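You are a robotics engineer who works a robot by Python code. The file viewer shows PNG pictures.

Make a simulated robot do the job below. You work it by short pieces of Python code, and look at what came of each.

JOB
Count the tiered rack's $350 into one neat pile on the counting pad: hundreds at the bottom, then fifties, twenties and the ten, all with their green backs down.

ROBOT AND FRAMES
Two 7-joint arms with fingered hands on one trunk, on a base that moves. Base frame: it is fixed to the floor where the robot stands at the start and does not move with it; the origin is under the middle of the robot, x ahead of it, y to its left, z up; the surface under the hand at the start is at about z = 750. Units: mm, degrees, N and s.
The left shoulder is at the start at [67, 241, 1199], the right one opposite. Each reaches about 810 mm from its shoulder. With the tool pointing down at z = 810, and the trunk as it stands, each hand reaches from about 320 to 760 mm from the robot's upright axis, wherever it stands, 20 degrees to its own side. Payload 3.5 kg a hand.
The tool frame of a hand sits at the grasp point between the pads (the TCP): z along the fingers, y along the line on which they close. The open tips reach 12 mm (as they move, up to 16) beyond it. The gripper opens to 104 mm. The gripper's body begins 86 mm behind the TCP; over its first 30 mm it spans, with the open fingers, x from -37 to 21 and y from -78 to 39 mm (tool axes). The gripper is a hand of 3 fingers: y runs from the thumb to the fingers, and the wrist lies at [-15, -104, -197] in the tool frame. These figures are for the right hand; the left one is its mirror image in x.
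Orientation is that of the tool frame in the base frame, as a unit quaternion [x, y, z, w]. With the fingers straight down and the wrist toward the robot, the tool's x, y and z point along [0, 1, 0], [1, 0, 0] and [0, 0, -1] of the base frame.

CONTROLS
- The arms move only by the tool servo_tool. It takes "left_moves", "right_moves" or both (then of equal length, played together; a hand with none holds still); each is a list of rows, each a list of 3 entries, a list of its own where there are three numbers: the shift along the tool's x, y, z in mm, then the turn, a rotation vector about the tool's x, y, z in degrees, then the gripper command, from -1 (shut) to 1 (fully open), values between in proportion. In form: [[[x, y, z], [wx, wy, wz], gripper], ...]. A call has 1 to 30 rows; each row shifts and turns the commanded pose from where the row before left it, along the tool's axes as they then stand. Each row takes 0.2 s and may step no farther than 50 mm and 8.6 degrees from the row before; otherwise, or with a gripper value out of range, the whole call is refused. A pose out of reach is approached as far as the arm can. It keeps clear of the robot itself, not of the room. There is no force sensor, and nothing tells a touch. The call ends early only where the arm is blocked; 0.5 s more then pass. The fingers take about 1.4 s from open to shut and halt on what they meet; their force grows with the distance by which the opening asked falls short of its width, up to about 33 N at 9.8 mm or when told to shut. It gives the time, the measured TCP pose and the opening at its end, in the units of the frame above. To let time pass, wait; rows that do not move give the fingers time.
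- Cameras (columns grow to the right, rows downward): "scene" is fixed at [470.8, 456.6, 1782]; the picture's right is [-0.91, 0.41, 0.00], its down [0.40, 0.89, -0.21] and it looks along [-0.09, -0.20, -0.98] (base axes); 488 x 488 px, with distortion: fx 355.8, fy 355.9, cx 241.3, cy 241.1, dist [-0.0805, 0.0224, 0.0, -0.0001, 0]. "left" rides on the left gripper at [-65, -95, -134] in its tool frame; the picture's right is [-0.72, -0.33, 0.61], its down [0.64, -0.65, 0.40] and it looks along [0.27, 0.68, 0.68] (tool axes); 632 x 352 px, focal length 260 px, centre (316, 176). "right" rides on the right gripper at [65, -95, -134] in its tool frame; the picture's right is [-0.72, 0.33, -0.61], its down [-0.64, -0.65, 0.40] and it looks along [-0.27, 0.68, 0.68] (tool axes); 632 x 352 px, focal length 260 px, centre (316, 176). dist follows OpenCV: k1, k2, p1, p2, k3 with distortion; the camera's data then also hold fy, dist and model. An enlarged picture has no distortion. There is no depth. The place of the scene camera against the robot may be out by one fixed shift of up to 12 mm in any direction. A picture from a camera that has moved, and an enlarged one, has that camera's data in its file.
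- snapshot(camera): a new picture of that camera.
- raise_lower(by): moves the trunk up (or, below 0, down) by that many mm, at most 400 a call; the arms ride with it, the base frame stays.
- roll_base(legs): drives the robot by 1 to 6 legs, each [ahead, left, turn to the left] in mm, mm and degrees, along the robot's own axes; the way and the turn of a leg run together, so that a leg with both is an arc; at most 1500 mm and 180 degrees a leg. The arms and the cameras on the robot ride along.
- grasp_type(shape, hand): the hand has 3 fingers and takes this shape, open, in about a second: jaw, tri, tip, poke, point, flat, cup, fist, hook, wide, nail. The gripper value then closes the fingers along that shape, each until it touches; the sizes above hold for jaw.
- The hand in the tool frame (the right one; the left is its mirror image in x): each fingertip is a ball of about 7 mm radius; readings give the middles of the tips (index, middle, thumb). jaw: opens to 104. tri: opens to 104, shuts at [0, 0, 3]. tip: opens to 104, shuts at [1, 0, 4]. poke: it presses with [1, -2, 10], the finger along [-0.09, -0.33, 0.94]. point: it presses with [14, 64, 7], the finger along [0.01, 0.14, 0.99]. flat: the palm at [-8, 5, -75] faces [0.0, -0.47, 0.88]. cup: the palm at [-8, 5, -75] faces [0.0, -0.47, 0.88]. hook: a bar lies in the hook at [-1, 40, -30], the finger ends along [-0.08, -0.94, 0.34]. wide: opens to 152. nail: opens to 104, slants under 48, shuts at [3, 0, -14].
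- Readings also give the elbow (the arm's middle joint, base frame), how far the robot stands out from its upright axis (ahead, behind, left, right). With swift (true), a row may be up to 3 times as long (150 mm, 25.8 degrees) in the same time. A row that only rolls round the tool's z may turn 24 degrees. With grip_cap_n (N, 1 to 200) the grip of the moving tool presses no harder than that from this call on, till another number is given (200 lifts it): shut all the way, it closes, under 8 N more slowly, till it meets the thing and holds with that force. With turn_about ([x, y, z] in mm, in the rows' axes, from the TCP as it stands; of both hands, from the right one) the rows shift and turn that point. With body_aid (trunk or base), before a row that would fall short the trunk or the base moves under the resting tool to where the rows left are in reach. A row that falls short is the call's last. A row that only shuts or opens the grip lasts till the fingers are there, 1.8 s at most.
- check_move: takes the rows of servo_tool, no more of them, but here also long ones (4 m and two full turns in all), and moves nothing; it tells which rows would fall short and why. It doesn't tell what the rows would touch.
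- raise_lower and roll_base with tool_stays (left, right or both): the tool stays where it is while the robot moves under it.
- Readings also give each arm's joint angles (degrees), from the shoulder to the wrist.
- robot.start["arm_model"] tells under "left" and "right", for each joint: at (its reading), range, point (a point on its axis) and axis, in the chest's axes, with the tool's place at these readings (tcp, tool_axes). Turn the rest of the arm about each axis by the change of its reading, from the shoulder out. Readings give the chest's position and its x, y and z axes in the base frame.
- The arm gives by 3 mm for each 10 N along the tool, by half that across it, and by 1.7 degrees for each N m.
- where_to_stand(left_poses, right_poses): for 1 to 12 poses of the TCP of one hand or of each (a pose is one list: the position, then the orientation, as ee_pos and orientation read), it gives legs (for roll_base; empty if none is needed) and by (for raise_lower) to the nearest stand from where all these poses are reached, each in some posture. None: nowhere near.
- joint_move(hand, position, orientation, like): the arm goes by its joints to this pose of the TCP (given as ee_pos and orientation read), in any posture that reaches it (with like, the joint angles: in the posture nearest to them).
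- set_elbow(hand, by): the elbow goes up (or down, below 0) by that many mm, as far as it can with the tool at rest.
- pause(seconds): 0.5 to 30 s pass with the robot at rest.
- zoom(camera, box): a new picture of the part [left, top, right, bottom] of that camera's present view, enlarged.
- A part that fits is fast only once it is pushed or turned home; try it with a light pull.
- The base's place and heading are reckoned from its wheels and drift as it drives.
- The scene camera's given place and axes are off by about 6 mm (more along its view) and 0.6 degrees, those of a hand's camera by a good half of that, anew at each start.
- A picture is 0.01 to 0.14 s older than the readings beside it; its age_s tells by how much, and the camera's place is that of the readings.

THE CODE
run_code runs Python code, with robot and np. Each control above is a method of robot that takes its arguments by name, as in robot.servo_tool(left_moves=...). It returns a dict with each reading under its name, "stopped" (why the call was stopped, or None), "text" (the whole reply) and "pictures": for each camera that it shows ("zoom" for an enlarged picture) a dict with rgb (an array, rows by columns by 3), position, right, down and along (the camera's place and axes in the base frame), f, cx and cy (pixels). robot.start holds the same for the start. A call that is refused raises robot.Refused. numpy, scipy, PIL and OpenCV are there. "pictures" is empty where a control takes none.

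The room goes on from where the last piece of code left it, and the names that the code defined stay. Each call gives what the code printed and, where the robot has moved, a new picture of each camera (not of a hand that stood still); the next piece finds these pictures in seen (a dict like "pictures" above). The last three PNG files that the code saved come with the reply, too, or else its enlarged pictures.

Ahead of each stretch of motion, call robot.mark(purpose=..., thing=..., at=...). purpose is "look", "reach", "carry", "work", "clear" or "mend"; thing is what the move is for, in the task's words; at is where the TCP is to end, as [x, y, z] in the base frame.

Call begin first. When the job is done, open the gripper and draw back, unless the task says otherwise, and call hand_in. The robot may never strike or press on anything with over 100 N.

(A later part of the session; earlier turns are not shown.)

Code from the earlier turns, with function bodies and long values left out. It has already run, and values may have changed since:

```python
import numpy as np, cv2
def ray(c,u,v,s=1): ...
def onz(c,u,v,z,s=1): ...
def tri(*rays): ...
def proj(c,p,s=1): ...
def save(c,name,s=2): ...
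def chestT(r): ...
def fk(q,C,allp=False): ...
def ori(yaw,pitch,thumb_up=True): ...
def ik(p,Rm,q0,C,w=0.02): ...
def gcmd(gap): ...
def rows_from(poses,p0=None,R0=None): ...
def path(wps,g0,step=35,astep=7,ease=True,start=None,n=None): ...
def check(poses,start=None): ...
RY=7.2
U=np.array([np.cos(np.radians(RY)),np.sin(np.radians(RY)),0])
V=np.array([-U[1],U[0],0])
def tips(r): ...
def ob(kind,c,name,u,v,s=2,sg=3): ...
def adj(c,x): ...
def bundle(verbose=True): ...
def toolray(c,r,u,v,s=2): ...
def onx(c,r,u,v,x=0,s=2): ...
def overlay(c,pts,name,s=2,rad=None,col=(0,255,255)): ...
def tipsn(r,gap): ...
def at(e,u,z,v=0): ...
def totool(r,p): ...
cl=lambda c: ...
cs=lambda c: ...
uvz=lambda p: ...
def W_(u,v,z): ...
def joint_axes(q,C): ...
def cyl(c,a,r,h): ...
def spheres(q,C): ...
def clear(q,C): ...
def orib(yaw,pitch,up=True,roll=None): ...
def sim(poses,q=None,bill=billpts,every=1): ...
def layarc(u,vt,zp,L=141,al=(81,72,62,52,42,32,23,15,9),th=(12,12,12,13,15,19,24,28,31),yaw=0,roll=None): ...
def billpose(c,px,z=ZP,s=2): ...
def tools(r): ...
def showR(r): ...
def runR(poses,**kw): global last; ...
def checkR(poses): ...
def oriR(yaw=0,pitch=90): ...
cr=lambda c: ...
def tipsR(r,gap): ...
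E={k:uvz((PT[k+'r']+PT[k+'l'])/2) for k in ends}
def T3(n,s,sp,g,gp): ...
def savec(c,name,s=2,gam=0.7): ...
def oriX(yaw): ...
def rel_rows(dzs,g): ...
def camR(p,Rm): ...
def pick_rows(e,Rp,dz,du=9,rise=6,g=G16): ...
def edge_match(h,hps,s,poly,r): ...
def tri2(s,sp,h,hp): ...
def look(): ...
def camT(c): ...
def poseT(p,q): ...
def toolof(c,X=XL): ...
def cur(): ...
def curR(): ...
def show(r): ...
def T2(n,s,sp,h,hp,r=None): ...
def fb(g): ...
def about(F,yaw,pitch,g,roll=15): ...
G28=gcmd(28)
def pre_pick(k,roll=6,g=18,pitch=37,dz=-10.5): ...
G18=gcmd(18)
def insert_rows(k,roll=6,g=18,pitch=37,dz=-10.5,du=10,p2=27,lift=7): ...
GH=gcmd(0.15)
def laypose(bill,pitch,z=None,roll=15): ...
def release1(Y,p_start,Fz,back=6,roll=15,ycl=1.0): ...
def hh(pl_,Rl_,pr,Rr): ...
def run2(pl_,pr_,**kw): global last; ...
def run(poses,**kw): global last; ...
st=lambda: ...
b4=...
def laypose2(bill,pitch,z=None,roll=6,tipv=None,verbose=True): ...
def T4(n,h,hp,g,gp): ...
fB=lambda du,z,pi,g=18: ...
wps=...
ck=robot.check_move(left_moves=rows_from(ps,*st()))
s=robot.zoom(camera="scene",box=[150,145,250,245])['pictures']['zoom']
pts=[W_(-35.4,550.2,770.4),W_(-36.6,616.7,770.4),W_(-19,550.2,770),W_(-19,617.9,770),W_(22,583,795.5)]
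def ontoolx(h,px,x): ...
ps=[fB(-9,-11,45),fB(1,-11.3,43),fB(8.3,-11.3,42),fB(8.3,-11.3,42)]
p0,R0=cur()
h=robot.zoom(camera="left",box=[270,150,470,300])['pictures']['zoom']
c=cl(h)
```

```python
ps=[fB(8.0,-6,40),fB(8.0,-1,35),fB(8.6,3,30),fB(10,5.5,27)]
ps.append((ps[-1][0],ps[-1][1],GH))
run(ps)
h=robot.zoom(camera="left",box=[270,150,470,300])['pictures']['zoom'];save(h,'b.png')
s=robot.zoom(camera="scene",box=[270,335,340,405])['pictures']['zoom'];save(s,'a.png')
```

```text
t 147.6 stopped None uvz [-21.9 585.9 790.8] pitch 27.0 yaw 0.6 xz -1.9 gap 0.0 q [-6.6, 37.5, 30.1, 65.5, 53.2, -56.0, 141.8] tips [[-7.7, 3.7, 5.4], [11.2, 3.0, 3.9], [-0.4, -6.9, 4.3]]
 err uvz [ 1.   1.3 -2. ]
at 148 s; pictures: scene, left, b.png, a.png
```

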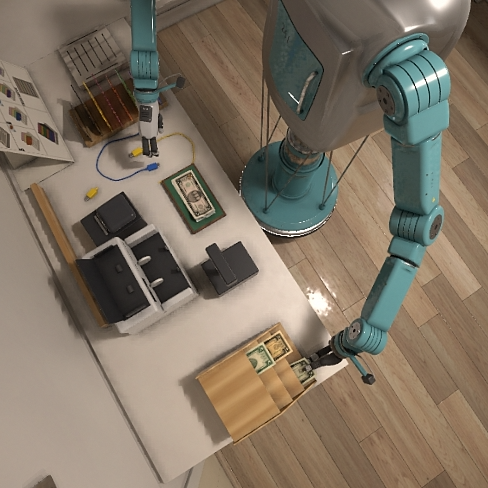

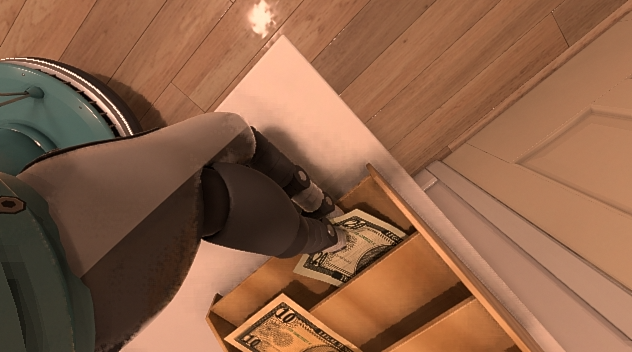

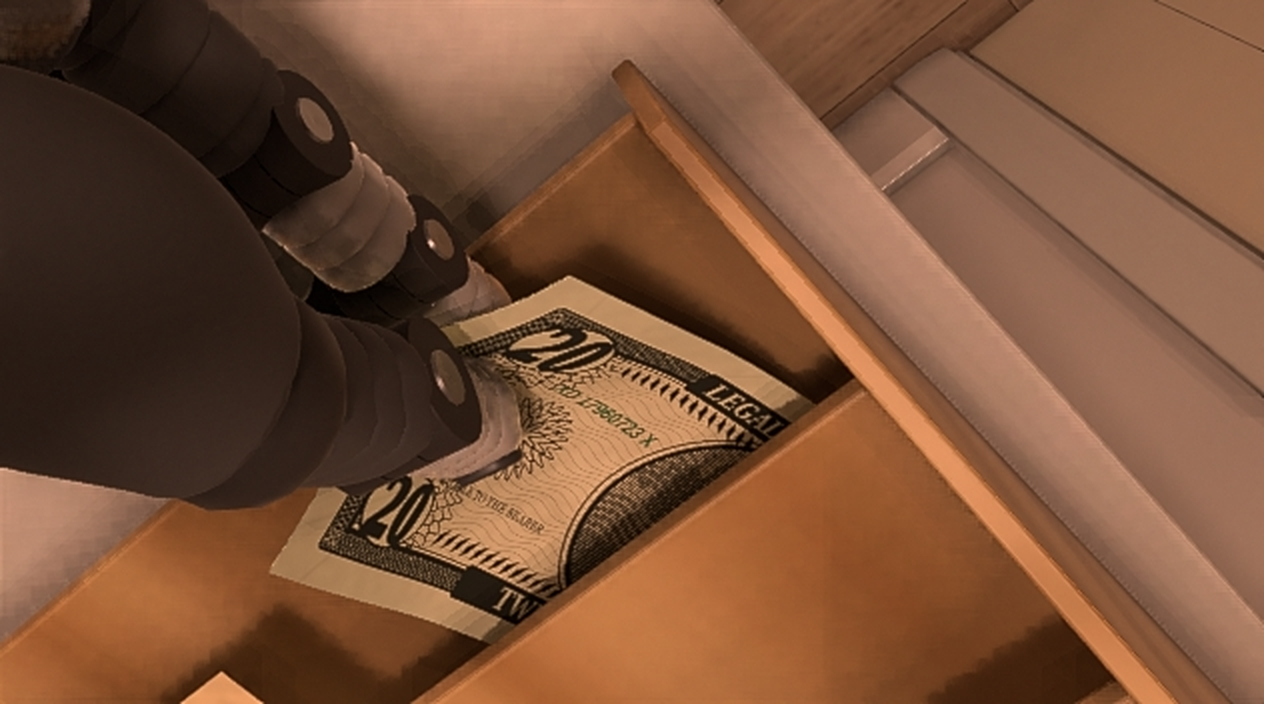

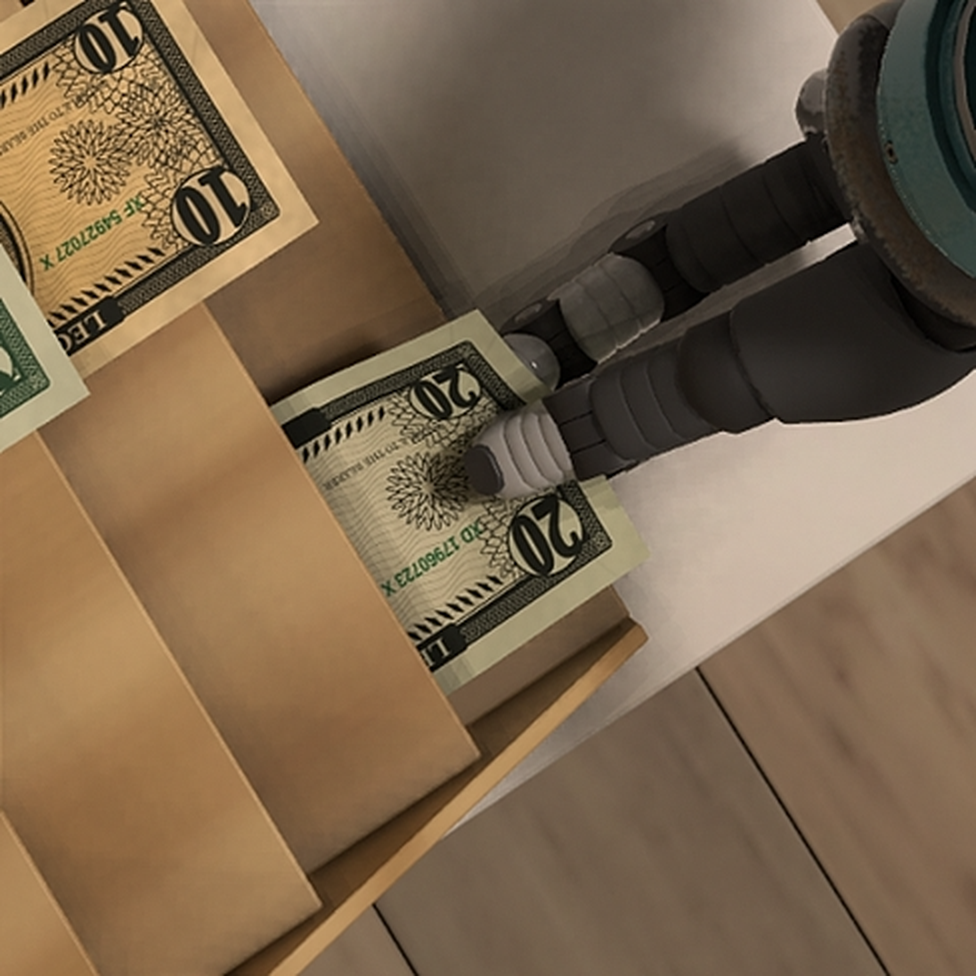

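```python
T2('left corner',s,(650,556),h,(570,276));T2('right corner',s,(478,309),h,(271,572))
RACK={'t2':([22,450,791],[260,630,796]),'t3':([63,450,816],[260,630,822]),'t4':([105,450,841],[260,630,847]),'A2':([-6,461,794],[30,529,798]),'A3':([51,461,820],[70,528,823]),'t1':([-19,450,750],[260,630,770]),
      'wR':([-21,444,750],[30,452,812]),'wR2':([30,444,750],[70,452,838]),'wR3':([70,444,750],[260,452,862])}
def billgrid(b):
    return [ (1-t)*((1-w)*b[0]+w*b[1])+t*((1-w)*b[3]+w*b[2]) for t in (0,0.25,0.5,0.75) for w in (0,0.5,1)]
def bclear(ps,b,boxes):
    out=[]
    for p,Rm,g in ps:
        best=min((round(float(np.linalg.norm(np.maximum(np.maximum(np.array(l)-x,x-np.array(hh)),0)))),k) for x in [uvz(p+Rm.apply(y)) for y in billgrid(b)] for k,(l,hh) in boxes.items())
        out.append(best)
    return out
p0,R0=st()
RL=4
o=lambda y,pi,ro=RL:orib(RY+y,pi,True,ro)
w1=[(W_(-85,584.5,790),o(0.5,24,2),GH),(W_(-142,584,796),o(0.5,20,2),GH),(W_(-165,565,850),o(-8,22,2),GH),(W_(-150,490,905),o(-42,24,3),GH),(W_(-118,370,918),o(-78,25),GH),(W_(-92,190,908),o(-86,26),GH),(W_(-20,62,878),o(-89.5,26),GH)]
ps=path(w1,GH,step=38,astep=7,start=st())
sim(ps,bill=b4);print(bclear(ps,b4,RACK))
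print(robot.check_move(left_moves=rows_from(ps,*st()))['text'][:300],len(ps))
```

```text
left corner [-26.  612.7 805.4] [0.4, 0.4] tool [-26.9 -11.  -10.3]
right corner [-22.6 556.2 809.1] [0.0, 0.0] tool [ 29.4 -17.6  -9.5]
0 [-41.2 585.1 790.5] [-11.  36.  33.  69.  55. -55. 141.] 0.0 (np.float64(29.8), 'fing', 'rackL') bill 20 [ 96.8 589.6 723.8]
1 [-78.6 584.6 790. ] [-19.  33.  38.  74.  58. -54. 138.] 0.0 (np.float64(57.0), 'fing', 'rackL') bill 19 [ 61.3 589.  727.6]
2 [-119.5  585.1  791.9] [-25.  29.  43.  78.  63. -52. 132.] 0.0 (np.float64(93.7), 'fing', 'rackL') bill 11 [ 23.  589.6 735.6]
3 [-147.8  582.   801.2] [-30.  26.  47.  81.  68. -53. 126.] 0.0 (np.float64(121.2), 'fing', 'rackL') bill 10 [ -3.8 582.6 748.6]
4 [-163.1  569.9  840.2] [-37.  26.  51.  90.  71. -58. 127.] 0.0 (np.float64(139.2), 'fing', 'rackL') bill 35 [-20.8 557.7 784.5]
5 [-165.4  556.2  861.1] [-40.  28.  52.  94.  74. -62. 124.] 0.0 (np.float64(146.0), 'fing', 'rackL') bill 47 [-25.9 528.8 803.8]
6 [-163.9  542.4  875.9] [-42.  29.  53.  96.  77. -65. 119.] 0.0 (np.float64(150.6), 'fing', 'rackL') bill 25 [-29.  498.8 817.7]
7 [-160.5  528.   887.8] [-43.  31.  53.  97.  79. -68. 115.] 0.0 (np.float64(149.7), 'fing', 'rackR') bill 26 [-32.  469.  828.7]
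8 [-156.   512.8  897. ] [-44.  33.  53.  98.  81. -71. 111.] 0.0 (np.float64(139.6), 'fing', 'rackR') bill 14 [-35.8 439.1 836.8]
9 [-151.5  496.1  903.4] [-44.  36.  52.  99.  83. -73. 108.] 0.0 (np.float64(129.7), 'fing', 'rackR') bill 10 [-41.2 409.  842.2]
10 [-147.   477.9  907.6] [-44.  38.  51. 100.  84. -75. 104.] 0.0 (np.float64(121.0), 'fing', 'rackR') bill 44 [-48.1 378.5 845.7]
11 [-141.5  458.1  911.2] [-43.  40.  49. 101.  85. -77. 101.] 0.0 (np.float64(113.5), 'fing', 'rackR') bill 51 [-55.1 347.8 849. ]
12 [-135.2  436.5  914.2] [-42.  42.  46. 102.  85. -78.  99.] 0.0 (np.float64(108.3), 'fing', 'rackR') bill 44 [-62.6 316.9 851.5]
13 [-128.4  412.9  916.5] [-40.  45.  43. 103.  85. -79.  97.] 0.0 (np.float64(106.7), 'fing', 'rackR') bill 30 [-70.7 285.8 853.3]
14 [-121.9  387.3  917.8] [-38.  48.  38. 105.  86. -80.  95.] 0.0 (np.float64(101.8), 'fing', 'rackR') bill 32 [-79.7 254.4 854.1]
15 [-116.   359.   917.9] [-35.  50.  34. 107.  85. -80.  96.] 0.0 (np.float64(101.7), 'fing', 'rackR') bill 33 [-85.4 223.2 853.7]
16 [-111.5  324.7  917. ] [-33.  50.  29. 112.  82. -78. 101.] 0.0 (np.float64(97.1), 'fing', 'dbase') bill 32 [-84.9 188.3 852.3]
17 [-107.6  285.9  915.1] [-29.  50.  22. 116.  78. -77. 107.] 0.0 (np.float64(85.8), 'fing', 'dbase') bill 55 [-84.9 149.1 849.9]
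18 [-102.9  245.9  912.6] [-24.  50.  14. 120.  74. -77. 113.] 0.0 (np.float64(76.6), 'fing', 'dbase') bill 91 [-84.2 108.6 846.9]
19 [-96.4 207.5 909.6] [-16.  48.   6. 121.  69. -79. 118.] 0.0 (np.float64(69.5), 'fing', 'dbase') bill 100 [-81.6  70.  843.4]
20 [-86.5 173.1 906. ] [ -8.  45.  -2. 121.  64. -81. 121.] 0.0 (np.float64(60.3), 'fing', 'dbase') bill 97 [-74.7  35.4 839.5]
21 [-71.8 140.1 900.1] [ -1.  41.  -9. 119.  60. -83. 123.] 0.0 (np.float64(51.4), 'fing', 'dbase') bill 102 [-62.2   2.2 833.6]
22 [-53.2 108.  892.2] [  6.  36. -15. 115.  56. -85. 124.] 0.0 (np.float64(54.2), 'back', 'panel') bill 116 [-45.7 -30.  825.7]
23 [-31.6  77.  882.9] [ 12.  31. -20. 108.  53. -85. 124.] 0.0 (np.float64(41.8), 'back', 'panel') bill 135 [-26.2 -61.  816.5]
24 [-20.  62. 878.] [ 15.  28. -22. 105.  52. -85. 123.] 0.0 (np.float64(41.0), 'flange', 'panel') bill 123 [-15.6 -76.1 811.5]
[(0, 't1'), (0, 't1'), (0, 't1'), (0, 't1'), (12, 't1'), (21, 'A2'), (25, 'wR'), (26, 'wR'), (29, 'wR'), (36, 'wR'), (58, 'wR'), (86, 'wR'), (111, 'wR'), (132, 'wR'), (152, 'wR'), (171, 'wR'), (196, 'wR'), (228, 'wR'), (262, 'wR'), (297, 'wR'), (327, 'wR'), (357, 'wR'), (386, 'wR'), (413, 'wR2'), (427, 'wR')]
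every row is in reach
left fingertips at the last pose, as now bent (base frame): [[425.0, 133.0, 873.0], [407.0, 130.0, 873.0], [418.0, 127.0, 882.0]] 25
at 148 s; pictures: scene
```

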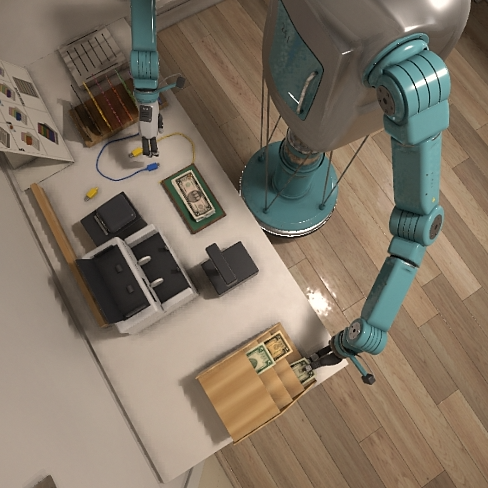

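```python
w1=[(W_(-85,584.5,790),o(0.5,24,2),GH),(W_(-142,584,797),o(0.5,20,2),GH),(W_(-165,565,858),o(-8,22,2),GH),(W_(-150,490,912),o(-42,24,3),GH),(W_(-120,370,922),o(-78,25),GH),(W_(-92,190,908),o(-86,26),GH),(W_(-16,58,872),o(-89.5,26),GH)]
ps=path(w1,GH,step=38,astep=7,start=st())
robot.mark(purpose="carry",thing="face-up twenty",at=[float(x) for x in W_(-1,54,804)])
run(ps)
r_=look()
```

```text
t 153.5 stopped None uvz [-17.   57.4 870.7] pitch 26.3 yaw -89.7 xz -3.4 gap 0.0 q [17.4, 30.6, -26.4, 102.8, 53.3, -81.4, 124.8] tips [[-6.8, 2.5, 3.9], [10.7, 1.3, 5.0], [-0.4, -6.9, 4.3]]
 err uvz [-0.7  1.2 -0.5]
at 154 s; pictures: scene, left, a.png, b.png, c.png
```

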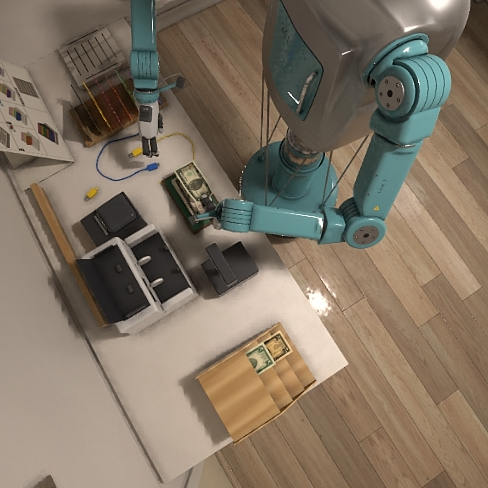

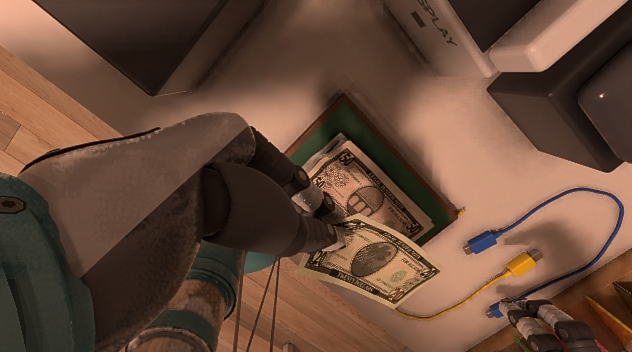

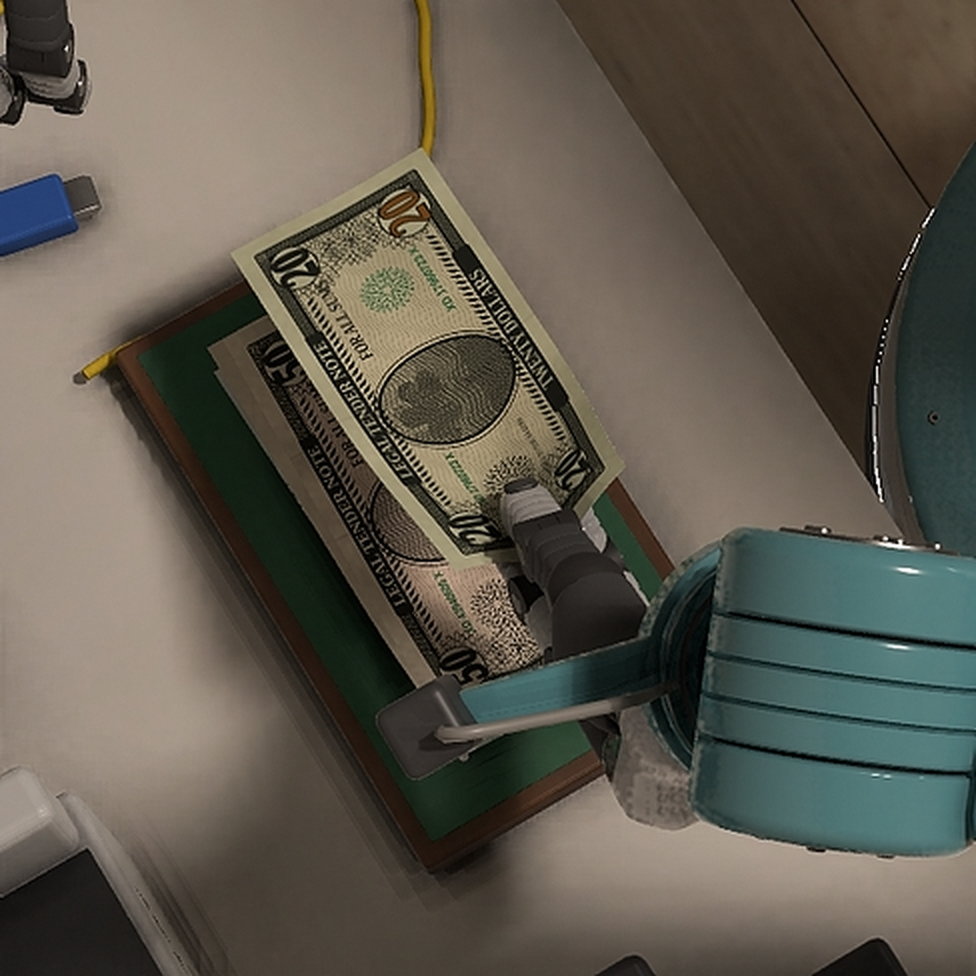

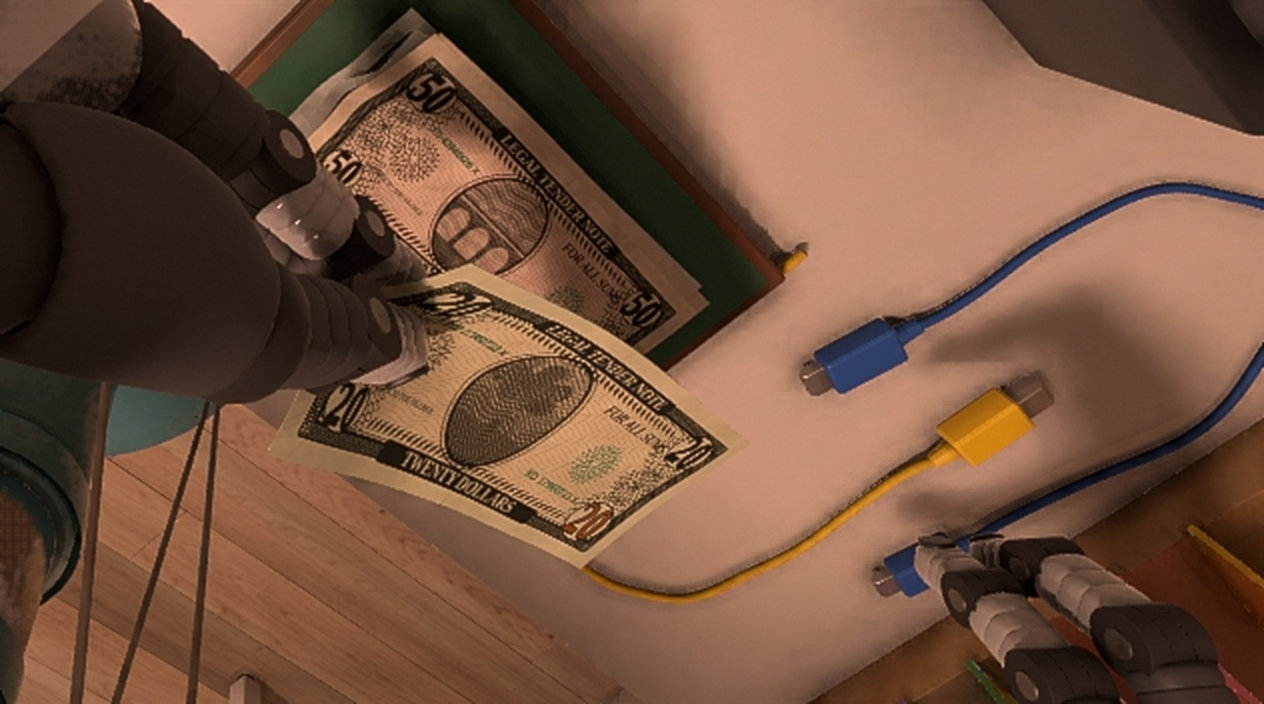

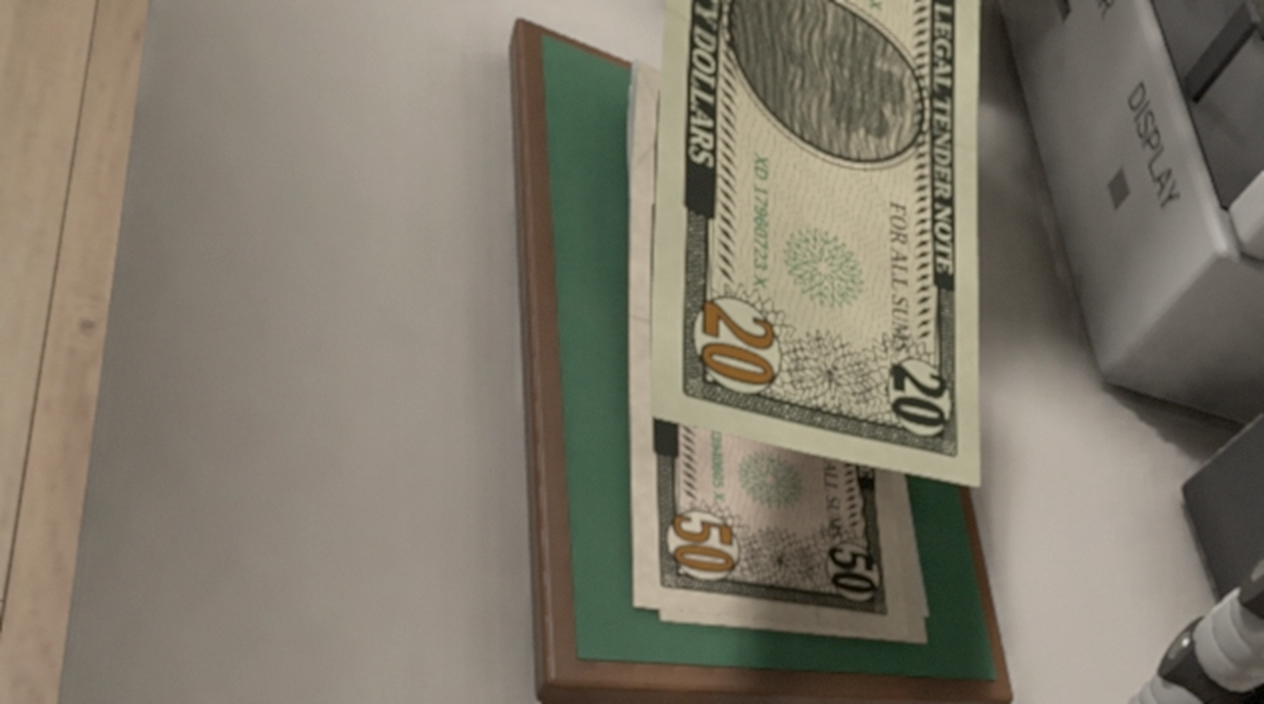

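```python
s,h,g=r_
tb_=T2('tip back',s,(231,253),h,(749,441));tf_=T2('tip front',s,(421,148),h,(581,569))
T3('tip back',s,(231,253),g,(979,487));T3('tip front',s,(421,148),g,(653,417))
hf_=T2('held front',s,(624,467),h,(268,450));hb_=T2('held back',s,(455,568),h,(469,264))
b5=[tb_,tf_,hf_,hb_]
print(np.linalg.norm(tb_-tf_),np.linalg.norm(tb_-hb_),np.linalg.norm(tf_-hf_))
TIP=(-3.5,-84)
for pi in (28,32,35):
    for ro in (2,4):
        p,Rm,Y=laypose2(b5,pi,None,ro)
        sim([(p,Rm,GH)],bill=b5)
```

```text
tip back [ 12.6 -85.1 826.9] [1.1, 1.1] tool [-29.9 -22.1 149.3]
tip front [-52.7 -81.7 831.8] [1.3, 1.3] tool [ 35.  -29.2 143.7]
tip back [ 13.6 -84.1 829. ] [0.2, 0.2]
tip front [-52.2 -83.3 829.5] [0.3, 0.3]
held front [-44.1  60.4 892.8] [1.1, 1.1] tool [ 26.1 -20.3 -10.7]
held back [  9.3  59.4 887.9] [1.7, 1.7] tool [-26.8 -12.9  -7.3]
65.57314677329825 156.89909279405947 154.87506224469004
y1,y2 -2.4 -1.3 corr 1.3 tcp [ -3.4  57.4 816.2] held c [ -3.6  57.5 835.1] tip z 770.0
0 [ -3.4  57.4 816.2] [ 19.  27. -29.  91.  50. -76. 121.] 0.0 (np.float64(12.5), 'wrist', 'panel') bill 102 [ -3.5 -84.  770. ]
y1,y2 -3.3 -1.4 corr 1.9 tcp [ -3.8  57.4 816.4] held c [ -4.6  57.5 835.2] tip z 770.0
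0 [ -3.8  57.4 816.4] [ 18.  27. -29.  92.  49. -75. 121.] 0.0 (np.float64(15.1), 'wrist', 'panel') bill 103 [ -3.5 -84.  770. ]
y1,y2 -1.9 -1.3 corr 1.1 tcp [ -2.8  53.8 826. ] held c [ -3.   52.6 844.8] tip z 770.0
0 [ -2.8  53.8 826. ] [ 21.  26. -31.  93.  47. -81. 125.] 0.0 (np.float64(29.8), 'wrist', 'panel') bill 101 [ -3.5 -84.  770. ]
y1,y2 -3.0 -1.5 corr 1.7 tcp [ -3.3  53.8 826.1] held c [ -4.1  52.6 844.9] tip z 770.0
0 [ -3.3  53.8 826.1] [ 20.  27. -31.  94.  46. -79. 125.] 0.0 (np.float64(32.4), 'wrist', 'panel') bill 102 [ -3.5 -84.  770. ]
y1,y2 -1.6 -1.4 corr 1.0 tcp [ -2.4  50.7 833.1] held c [ -2.6  48.5 851.8] tip z 770.0
0 [ -2.4  50.7 833.1] [ 23.  26. -33.  95.  44. -84. 128.] 0.0 (np.float64(41.1), 'flange', 'panel') bill 101 [ -3.5 -84.  770. ]
y1,y2 -2.8 -1.5 corr 1.6 tcp [ -3.   50.7 833.2] held c [ -3.8  48.5 851.9] tip z 770.0
0 [ -3.   50.7 833.2] [ 22.  26. -33.  96.  43. -83. 128.] 0.0 (np.float64(43.3), 'flange', 'panel') bill 102 [ -3.5 -84.  770. ]
at 154 s; pictures: none, as the robot has not moved
```

```python
TIP=(1.0,-86);PYAW=1.2;ZT=770.5
RL=2
p,Rm,Yl=laypose2(b5,32,None,RL)
u_=uvz(p)[0]
wps=[(p+np.array([0,0,9])+V*1,Rm,GH),(p,Rm,GH),(W_(u_,55,815),orib(Yl,33.5,True,RL),GH),(W_(u_,57,805),orib(Yl,35,True,RL),GH)]
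ps=path(wps[:2],GH,step=20,start=st())+path(wps[2:],GH,step=12,start=(p,Rm))
sim(ps,bill=b5)
run(ps)
r_=look()
```

```text
y1,y2 -1.9 -1.3 corr 2.8 tcp [ -2.4  51.8 826.5] held c [ -2.6  50.6 845.3] tip z 770.5
0 [-11.5  57.1 864.7] [ 18.  30. -27. 101.  52. -82. 125.] 0.0 (np.float64(36.2), 'flange', 'panel') bill 110 [-13.3 -84.8 820.1]
1 [ -4.7  54.7 849.9] [ 20.  28. -29.  98.  49. -82. 127.] 0.0 (np.float64(34.2), 'flange', 'panel') bill 104 [ -3.8 -85.3 799.4]
2 [ -2.4  52.7 834.5] [ 21.  26. -31.  95.  46. -82. 128.] 0.0 (np.float64(35.4), 'flange', 'panel') bill 101 [  1.  -85.1 778.5]
3 [ -2.4  51.8 826.5] [ 21.  26. -31.  94.  46. -80. 128.] 0.0 (np.float64(33.5), 'wrist', 'panel') bill 101 [  1.  -86.  770.5]
4 [ -2.4  53.4 821.2] [ 21.  26. -31.  93.  45. -80. 127.] 0.0 (np.float64(32.3), 'wrist', 'panel') bill 101 [  1.  -83.7 763.5]
5 [ -2.4  56.  810.4] [ 21.  25. -32.  92.  44. -80. 127.] 0.0 (np.float64(32.1), 'wrist', 'panel') bill 101 [  0.9 -79.6 749.2]
6 [ -2.4  57.  805. ] [ 21.  25. -33.  91.  43. -79. 127.] 0.0 (np.float64(33.0), 'flange', 'panel') bill 101 [  0.8 -77.7 741.9]
t 155.3 stopped None uvz [ -2.9  56.2 803.3] pitch 35.0 yaw -87.2 xz -1.6 gap 0.0 q [20.6, 24.9, -32.3, 90.7, 42.7, -79.5, 126.9] tips [[-6.8, 2.5, 3.9], [10.7, 1.3, 5.0], [-0.4, -6.9, 4.3]]
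 err uvz [-1.1  0.4 -0.1]
at 155 s; pictures: scene, left, a.png, b.png, c.png
```

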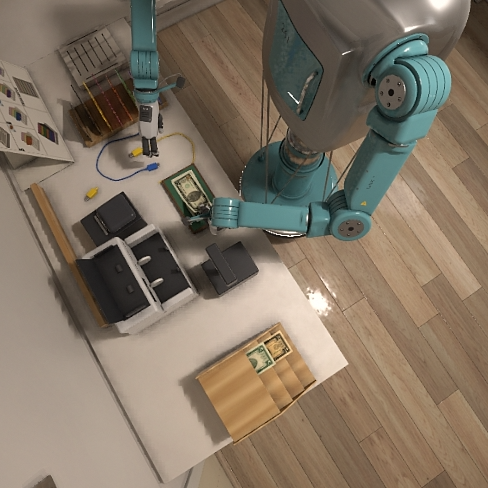

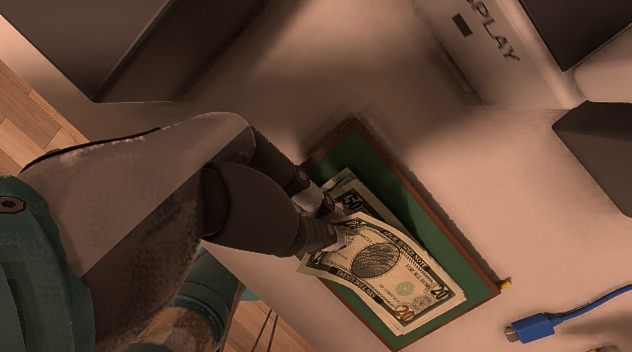

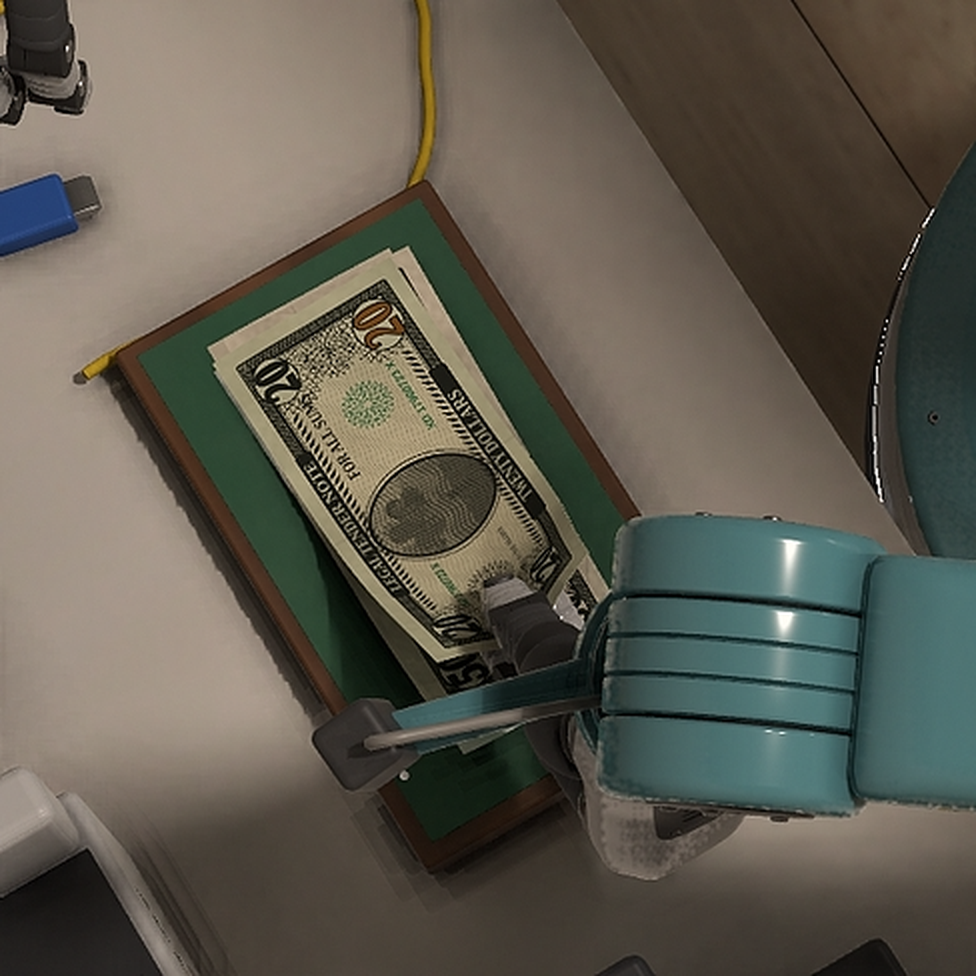

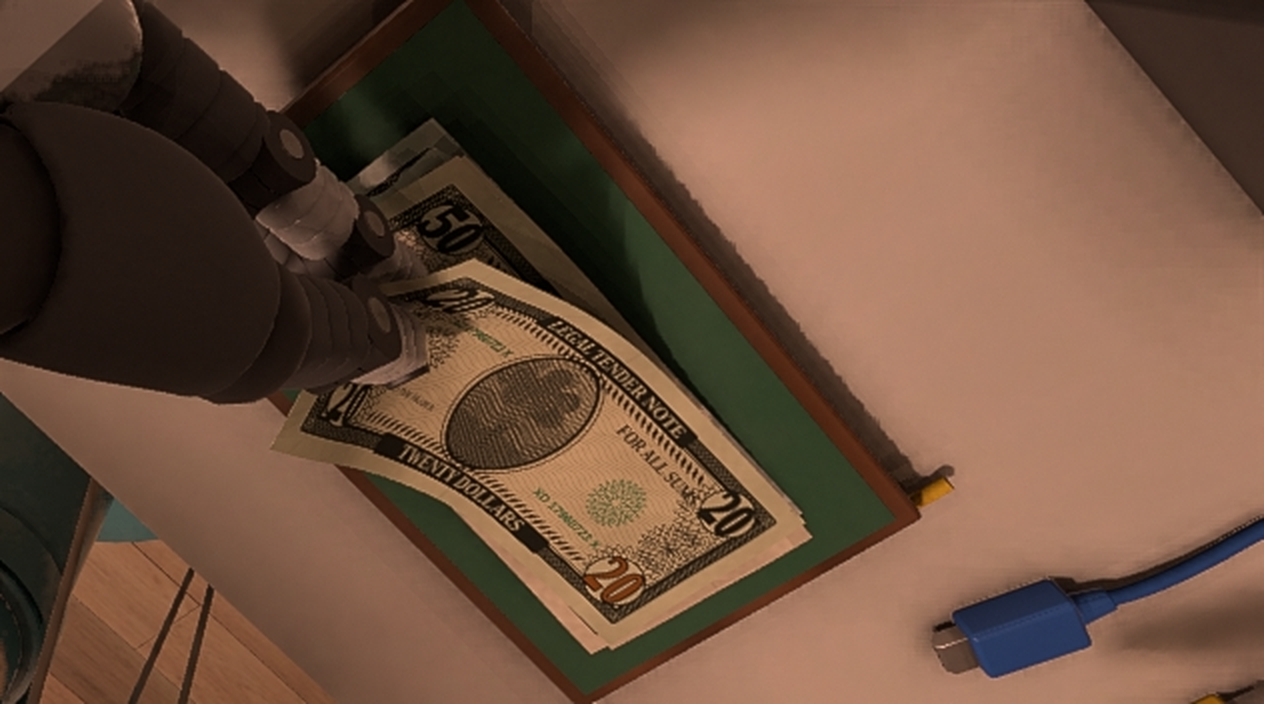

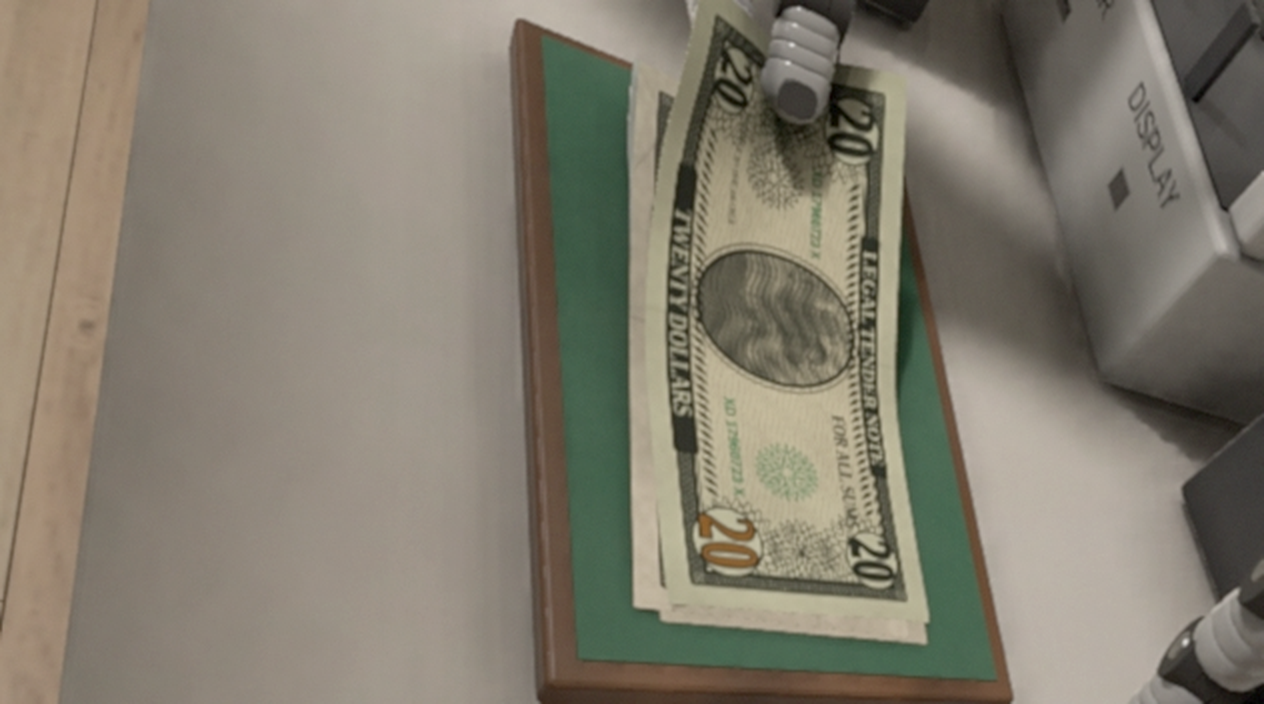

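```python
s,h,g=r_
print('tip',uvz(onz(cr(g),929,620,768.5,2)),uvz(onz(cr(g),672,603,768.5,2)))
robot.mark(purpose="clear",thing="face-up twenty",at=[float(x) for x in W_(-2,72,810)])
p0,R0=st()
run([(p0,R0,gcmd(6))])
r_=look()
```

```text
tip [ 32.4 -84.7 768.5] [-32.8 -86.5 768.5]
t 156.4 stopped None uvz [ -2.8  56.3 803.6] pitch 35.0 yaw -87.0 xz -1.7 gap 6.0 q [20.6, 24.9, -32.3, 90.7, 42.7, -79.5, 127.0] tips [[-5.2, 11.1, 4.2], [10.9, 10.6, 4.2], [0.2, -11.7, 2.4]]
 err uvz [-0.6  0.4  0.2]
at 157 s; pictures: scene, left, a.png, b.png, c.png
```

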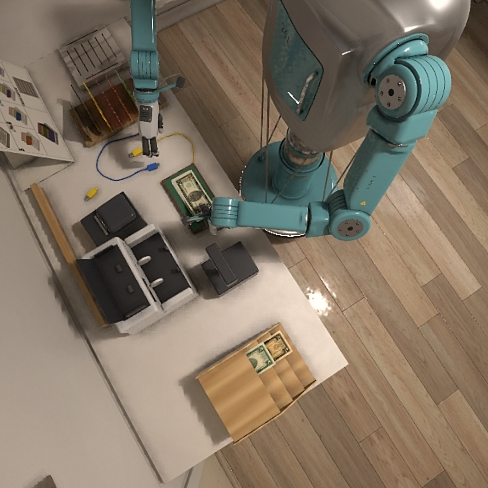

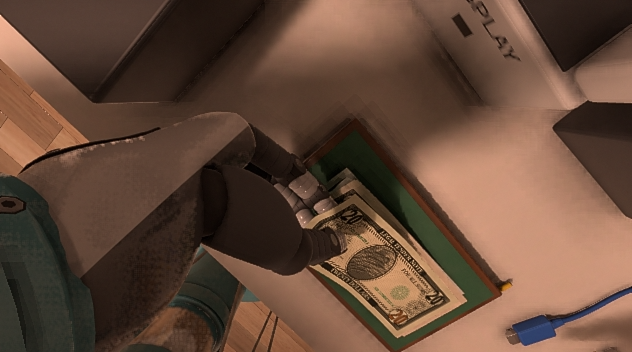

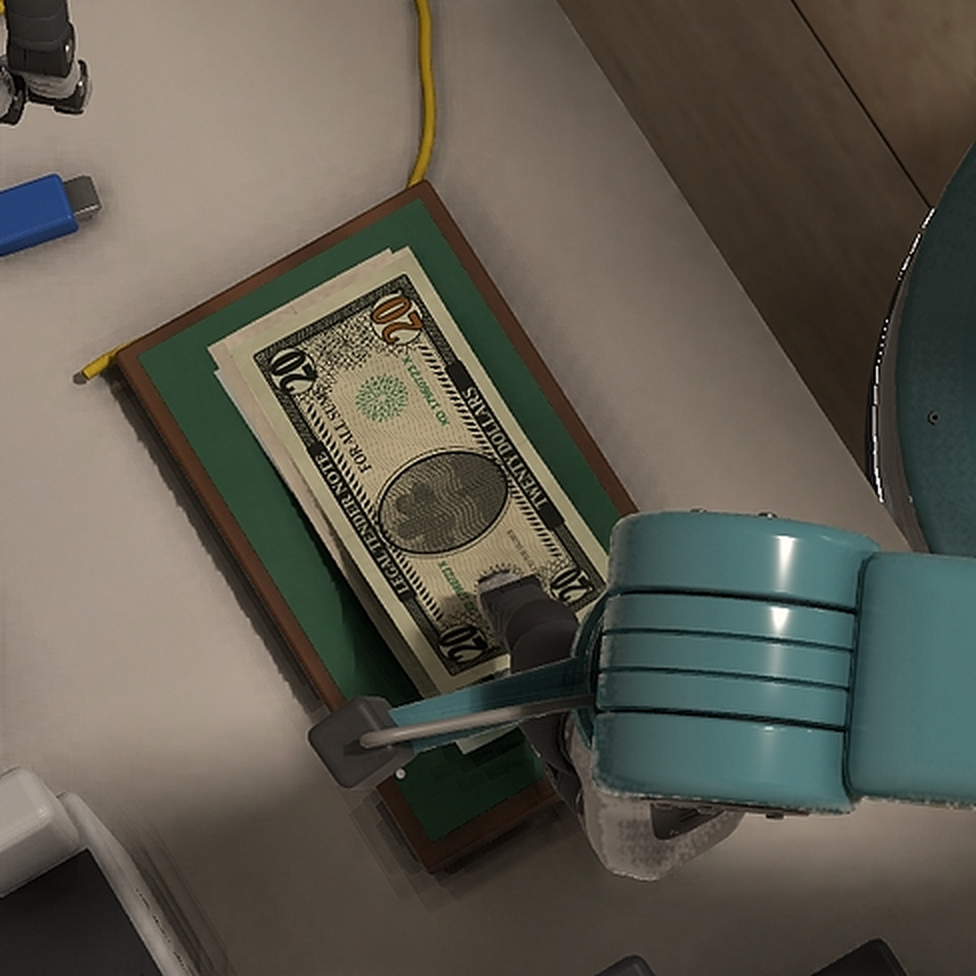

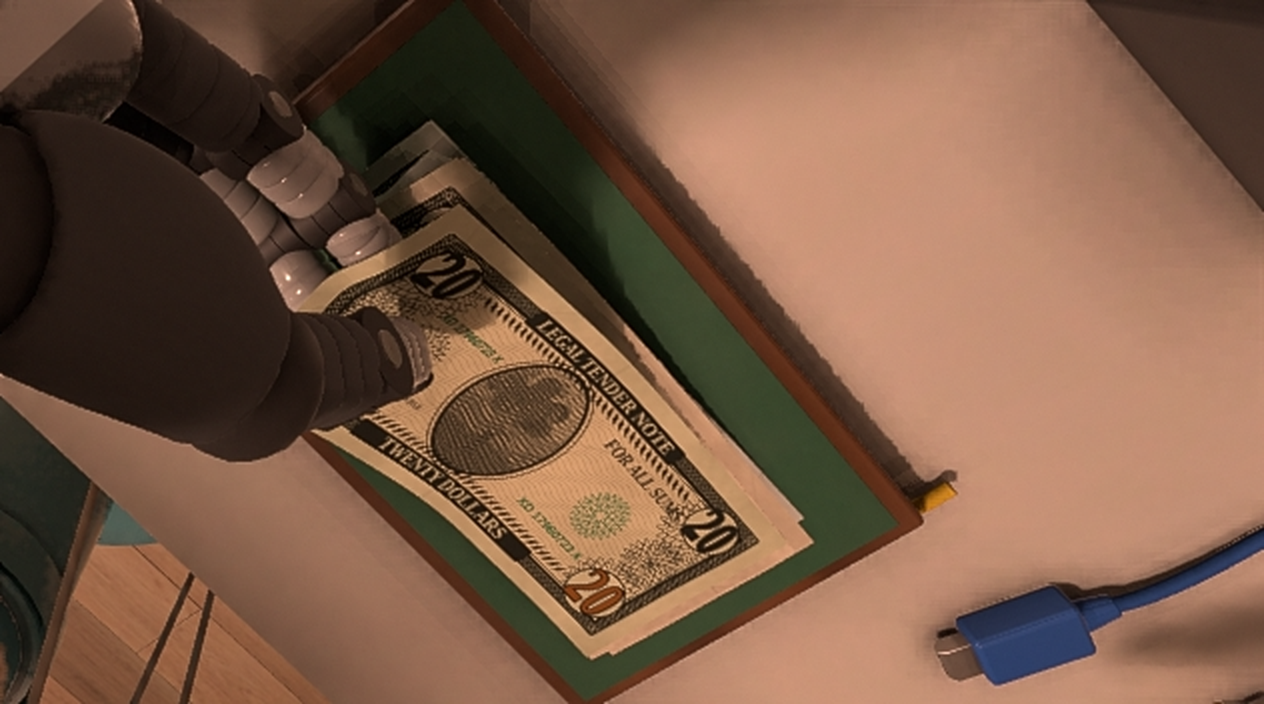

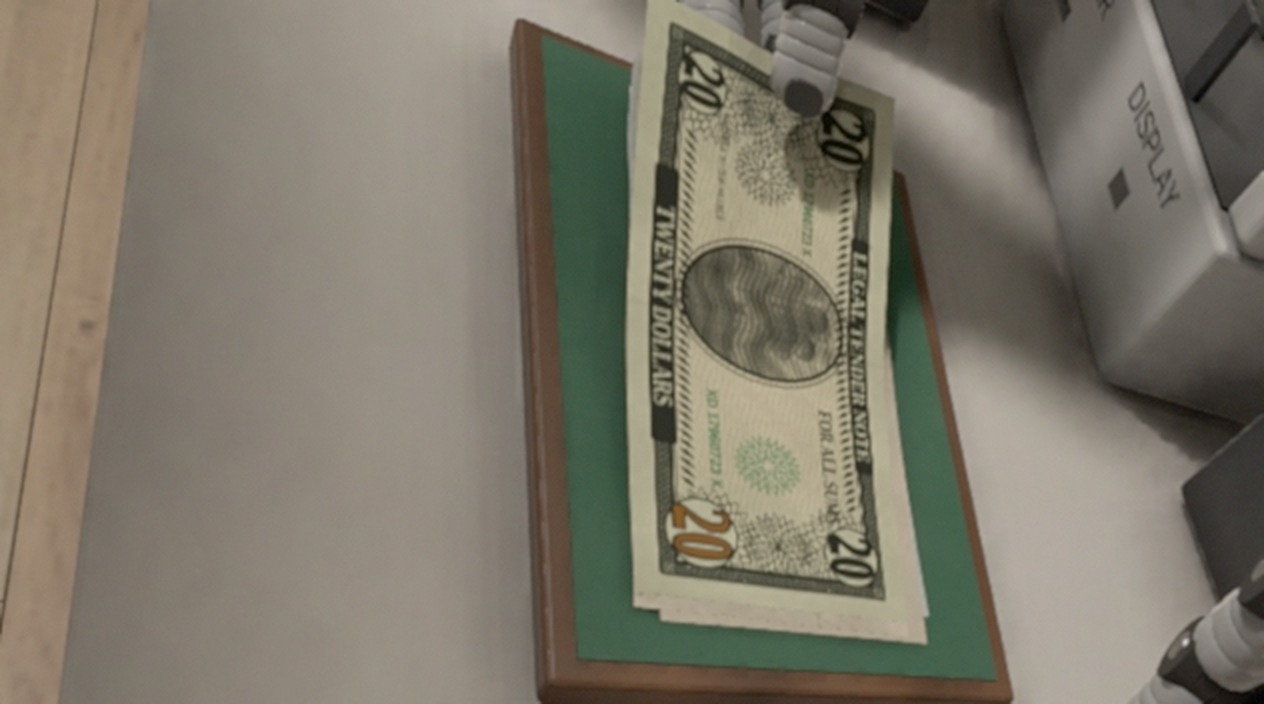

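```python
def tipout(Yn,pi0,du=0,dz=0,back=9,roll=2):
    p0,R0=st();F1=p0+R0.apply(fb(6));print('F',uvz(F1));ps=[]
    for i in range(1,6):
        f=i/5;ps.append(about(F1+V*(back*f**2)+U*du*min(1,2*f)+np.array([0,0,dz*f]),Yn,pi0+(72-pi0)*f,min(28,6+6*i),roll))
    F2=F1+V*back+U*du+np.array([0,0,dz])
    ps.append(about(F2+V*8+np.array([0,0,0.5]),Yn,72,28,roll))
    ps.append(about(F2+V*18+np.array([0,0,3]),Yn,72,28,roll))
    return ps
ps=tipout(Yl,35,du=3,dz=2.5,back=9)
sim(ps,bill=[])
run(ps)
r_=look()
```

```text
F [ -5.3  58.7 795.8]
0 [ -1.8  53.3 808.7] [ 24.  23. -36.  92.  37. -86. 132.] 0.0 (np.float64(51.3), 'cam', 'counter') bill 0 
1 [ -0.5  50.6 810.3] [ 28.  20. -40.  90.  31. -93. 136.] 0.0 (np.float64(51.5), 'cam', 'counter') bill 0 
2 [  0.2  48.2 811. ] [ 31.  17. -44.  88.  27. -99. 139.] 0.0 (np.float64(50.4), 'cam', 'counter') bill 0 
3 [  0.3  47.3 810.5] [  34.   14.  -48.   84.   23. -104.  141.] 0.0 (np.float64(47.3), 'cam', 'counter') bill 0 
4 [  0.4  49.  808.7] [  37.   11.  -51.   79.   19. -108.  142.] 0.0 (np.float64(45.6), 'cam', 'counter') bill 0 
5 [  0.4  57.  809.2] [  36.   12.  -51.   81.   20. -108.  142.] 0.0 (np.float64(43.8), 'cam', 'counter') bill 0 
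6 [  0.4  67.  811.7] [  36.   14.  -51.   82.   20. -109.  141.] 0.0 (np.float64(43.9), 'cam', 'counter') bill 0 
t 158.2 stopped None uvz [  0.8  65.  811.5] pitch 71.9 yaw -86.7 xz -0.8 gap 26.6 q [36.1, 13.6, -51.0, 82.5, 20.2, -108.6, 141.8] tips [[-6.6, 21.6, 3.7], [11.3, 21.4, 3.9], [-0.3, -21.9, 3.0]]
 err uvz [ 0.5 -2.8  2.1]
at 158 s; pictures: scene, left, a.png, b.png, c.png
```

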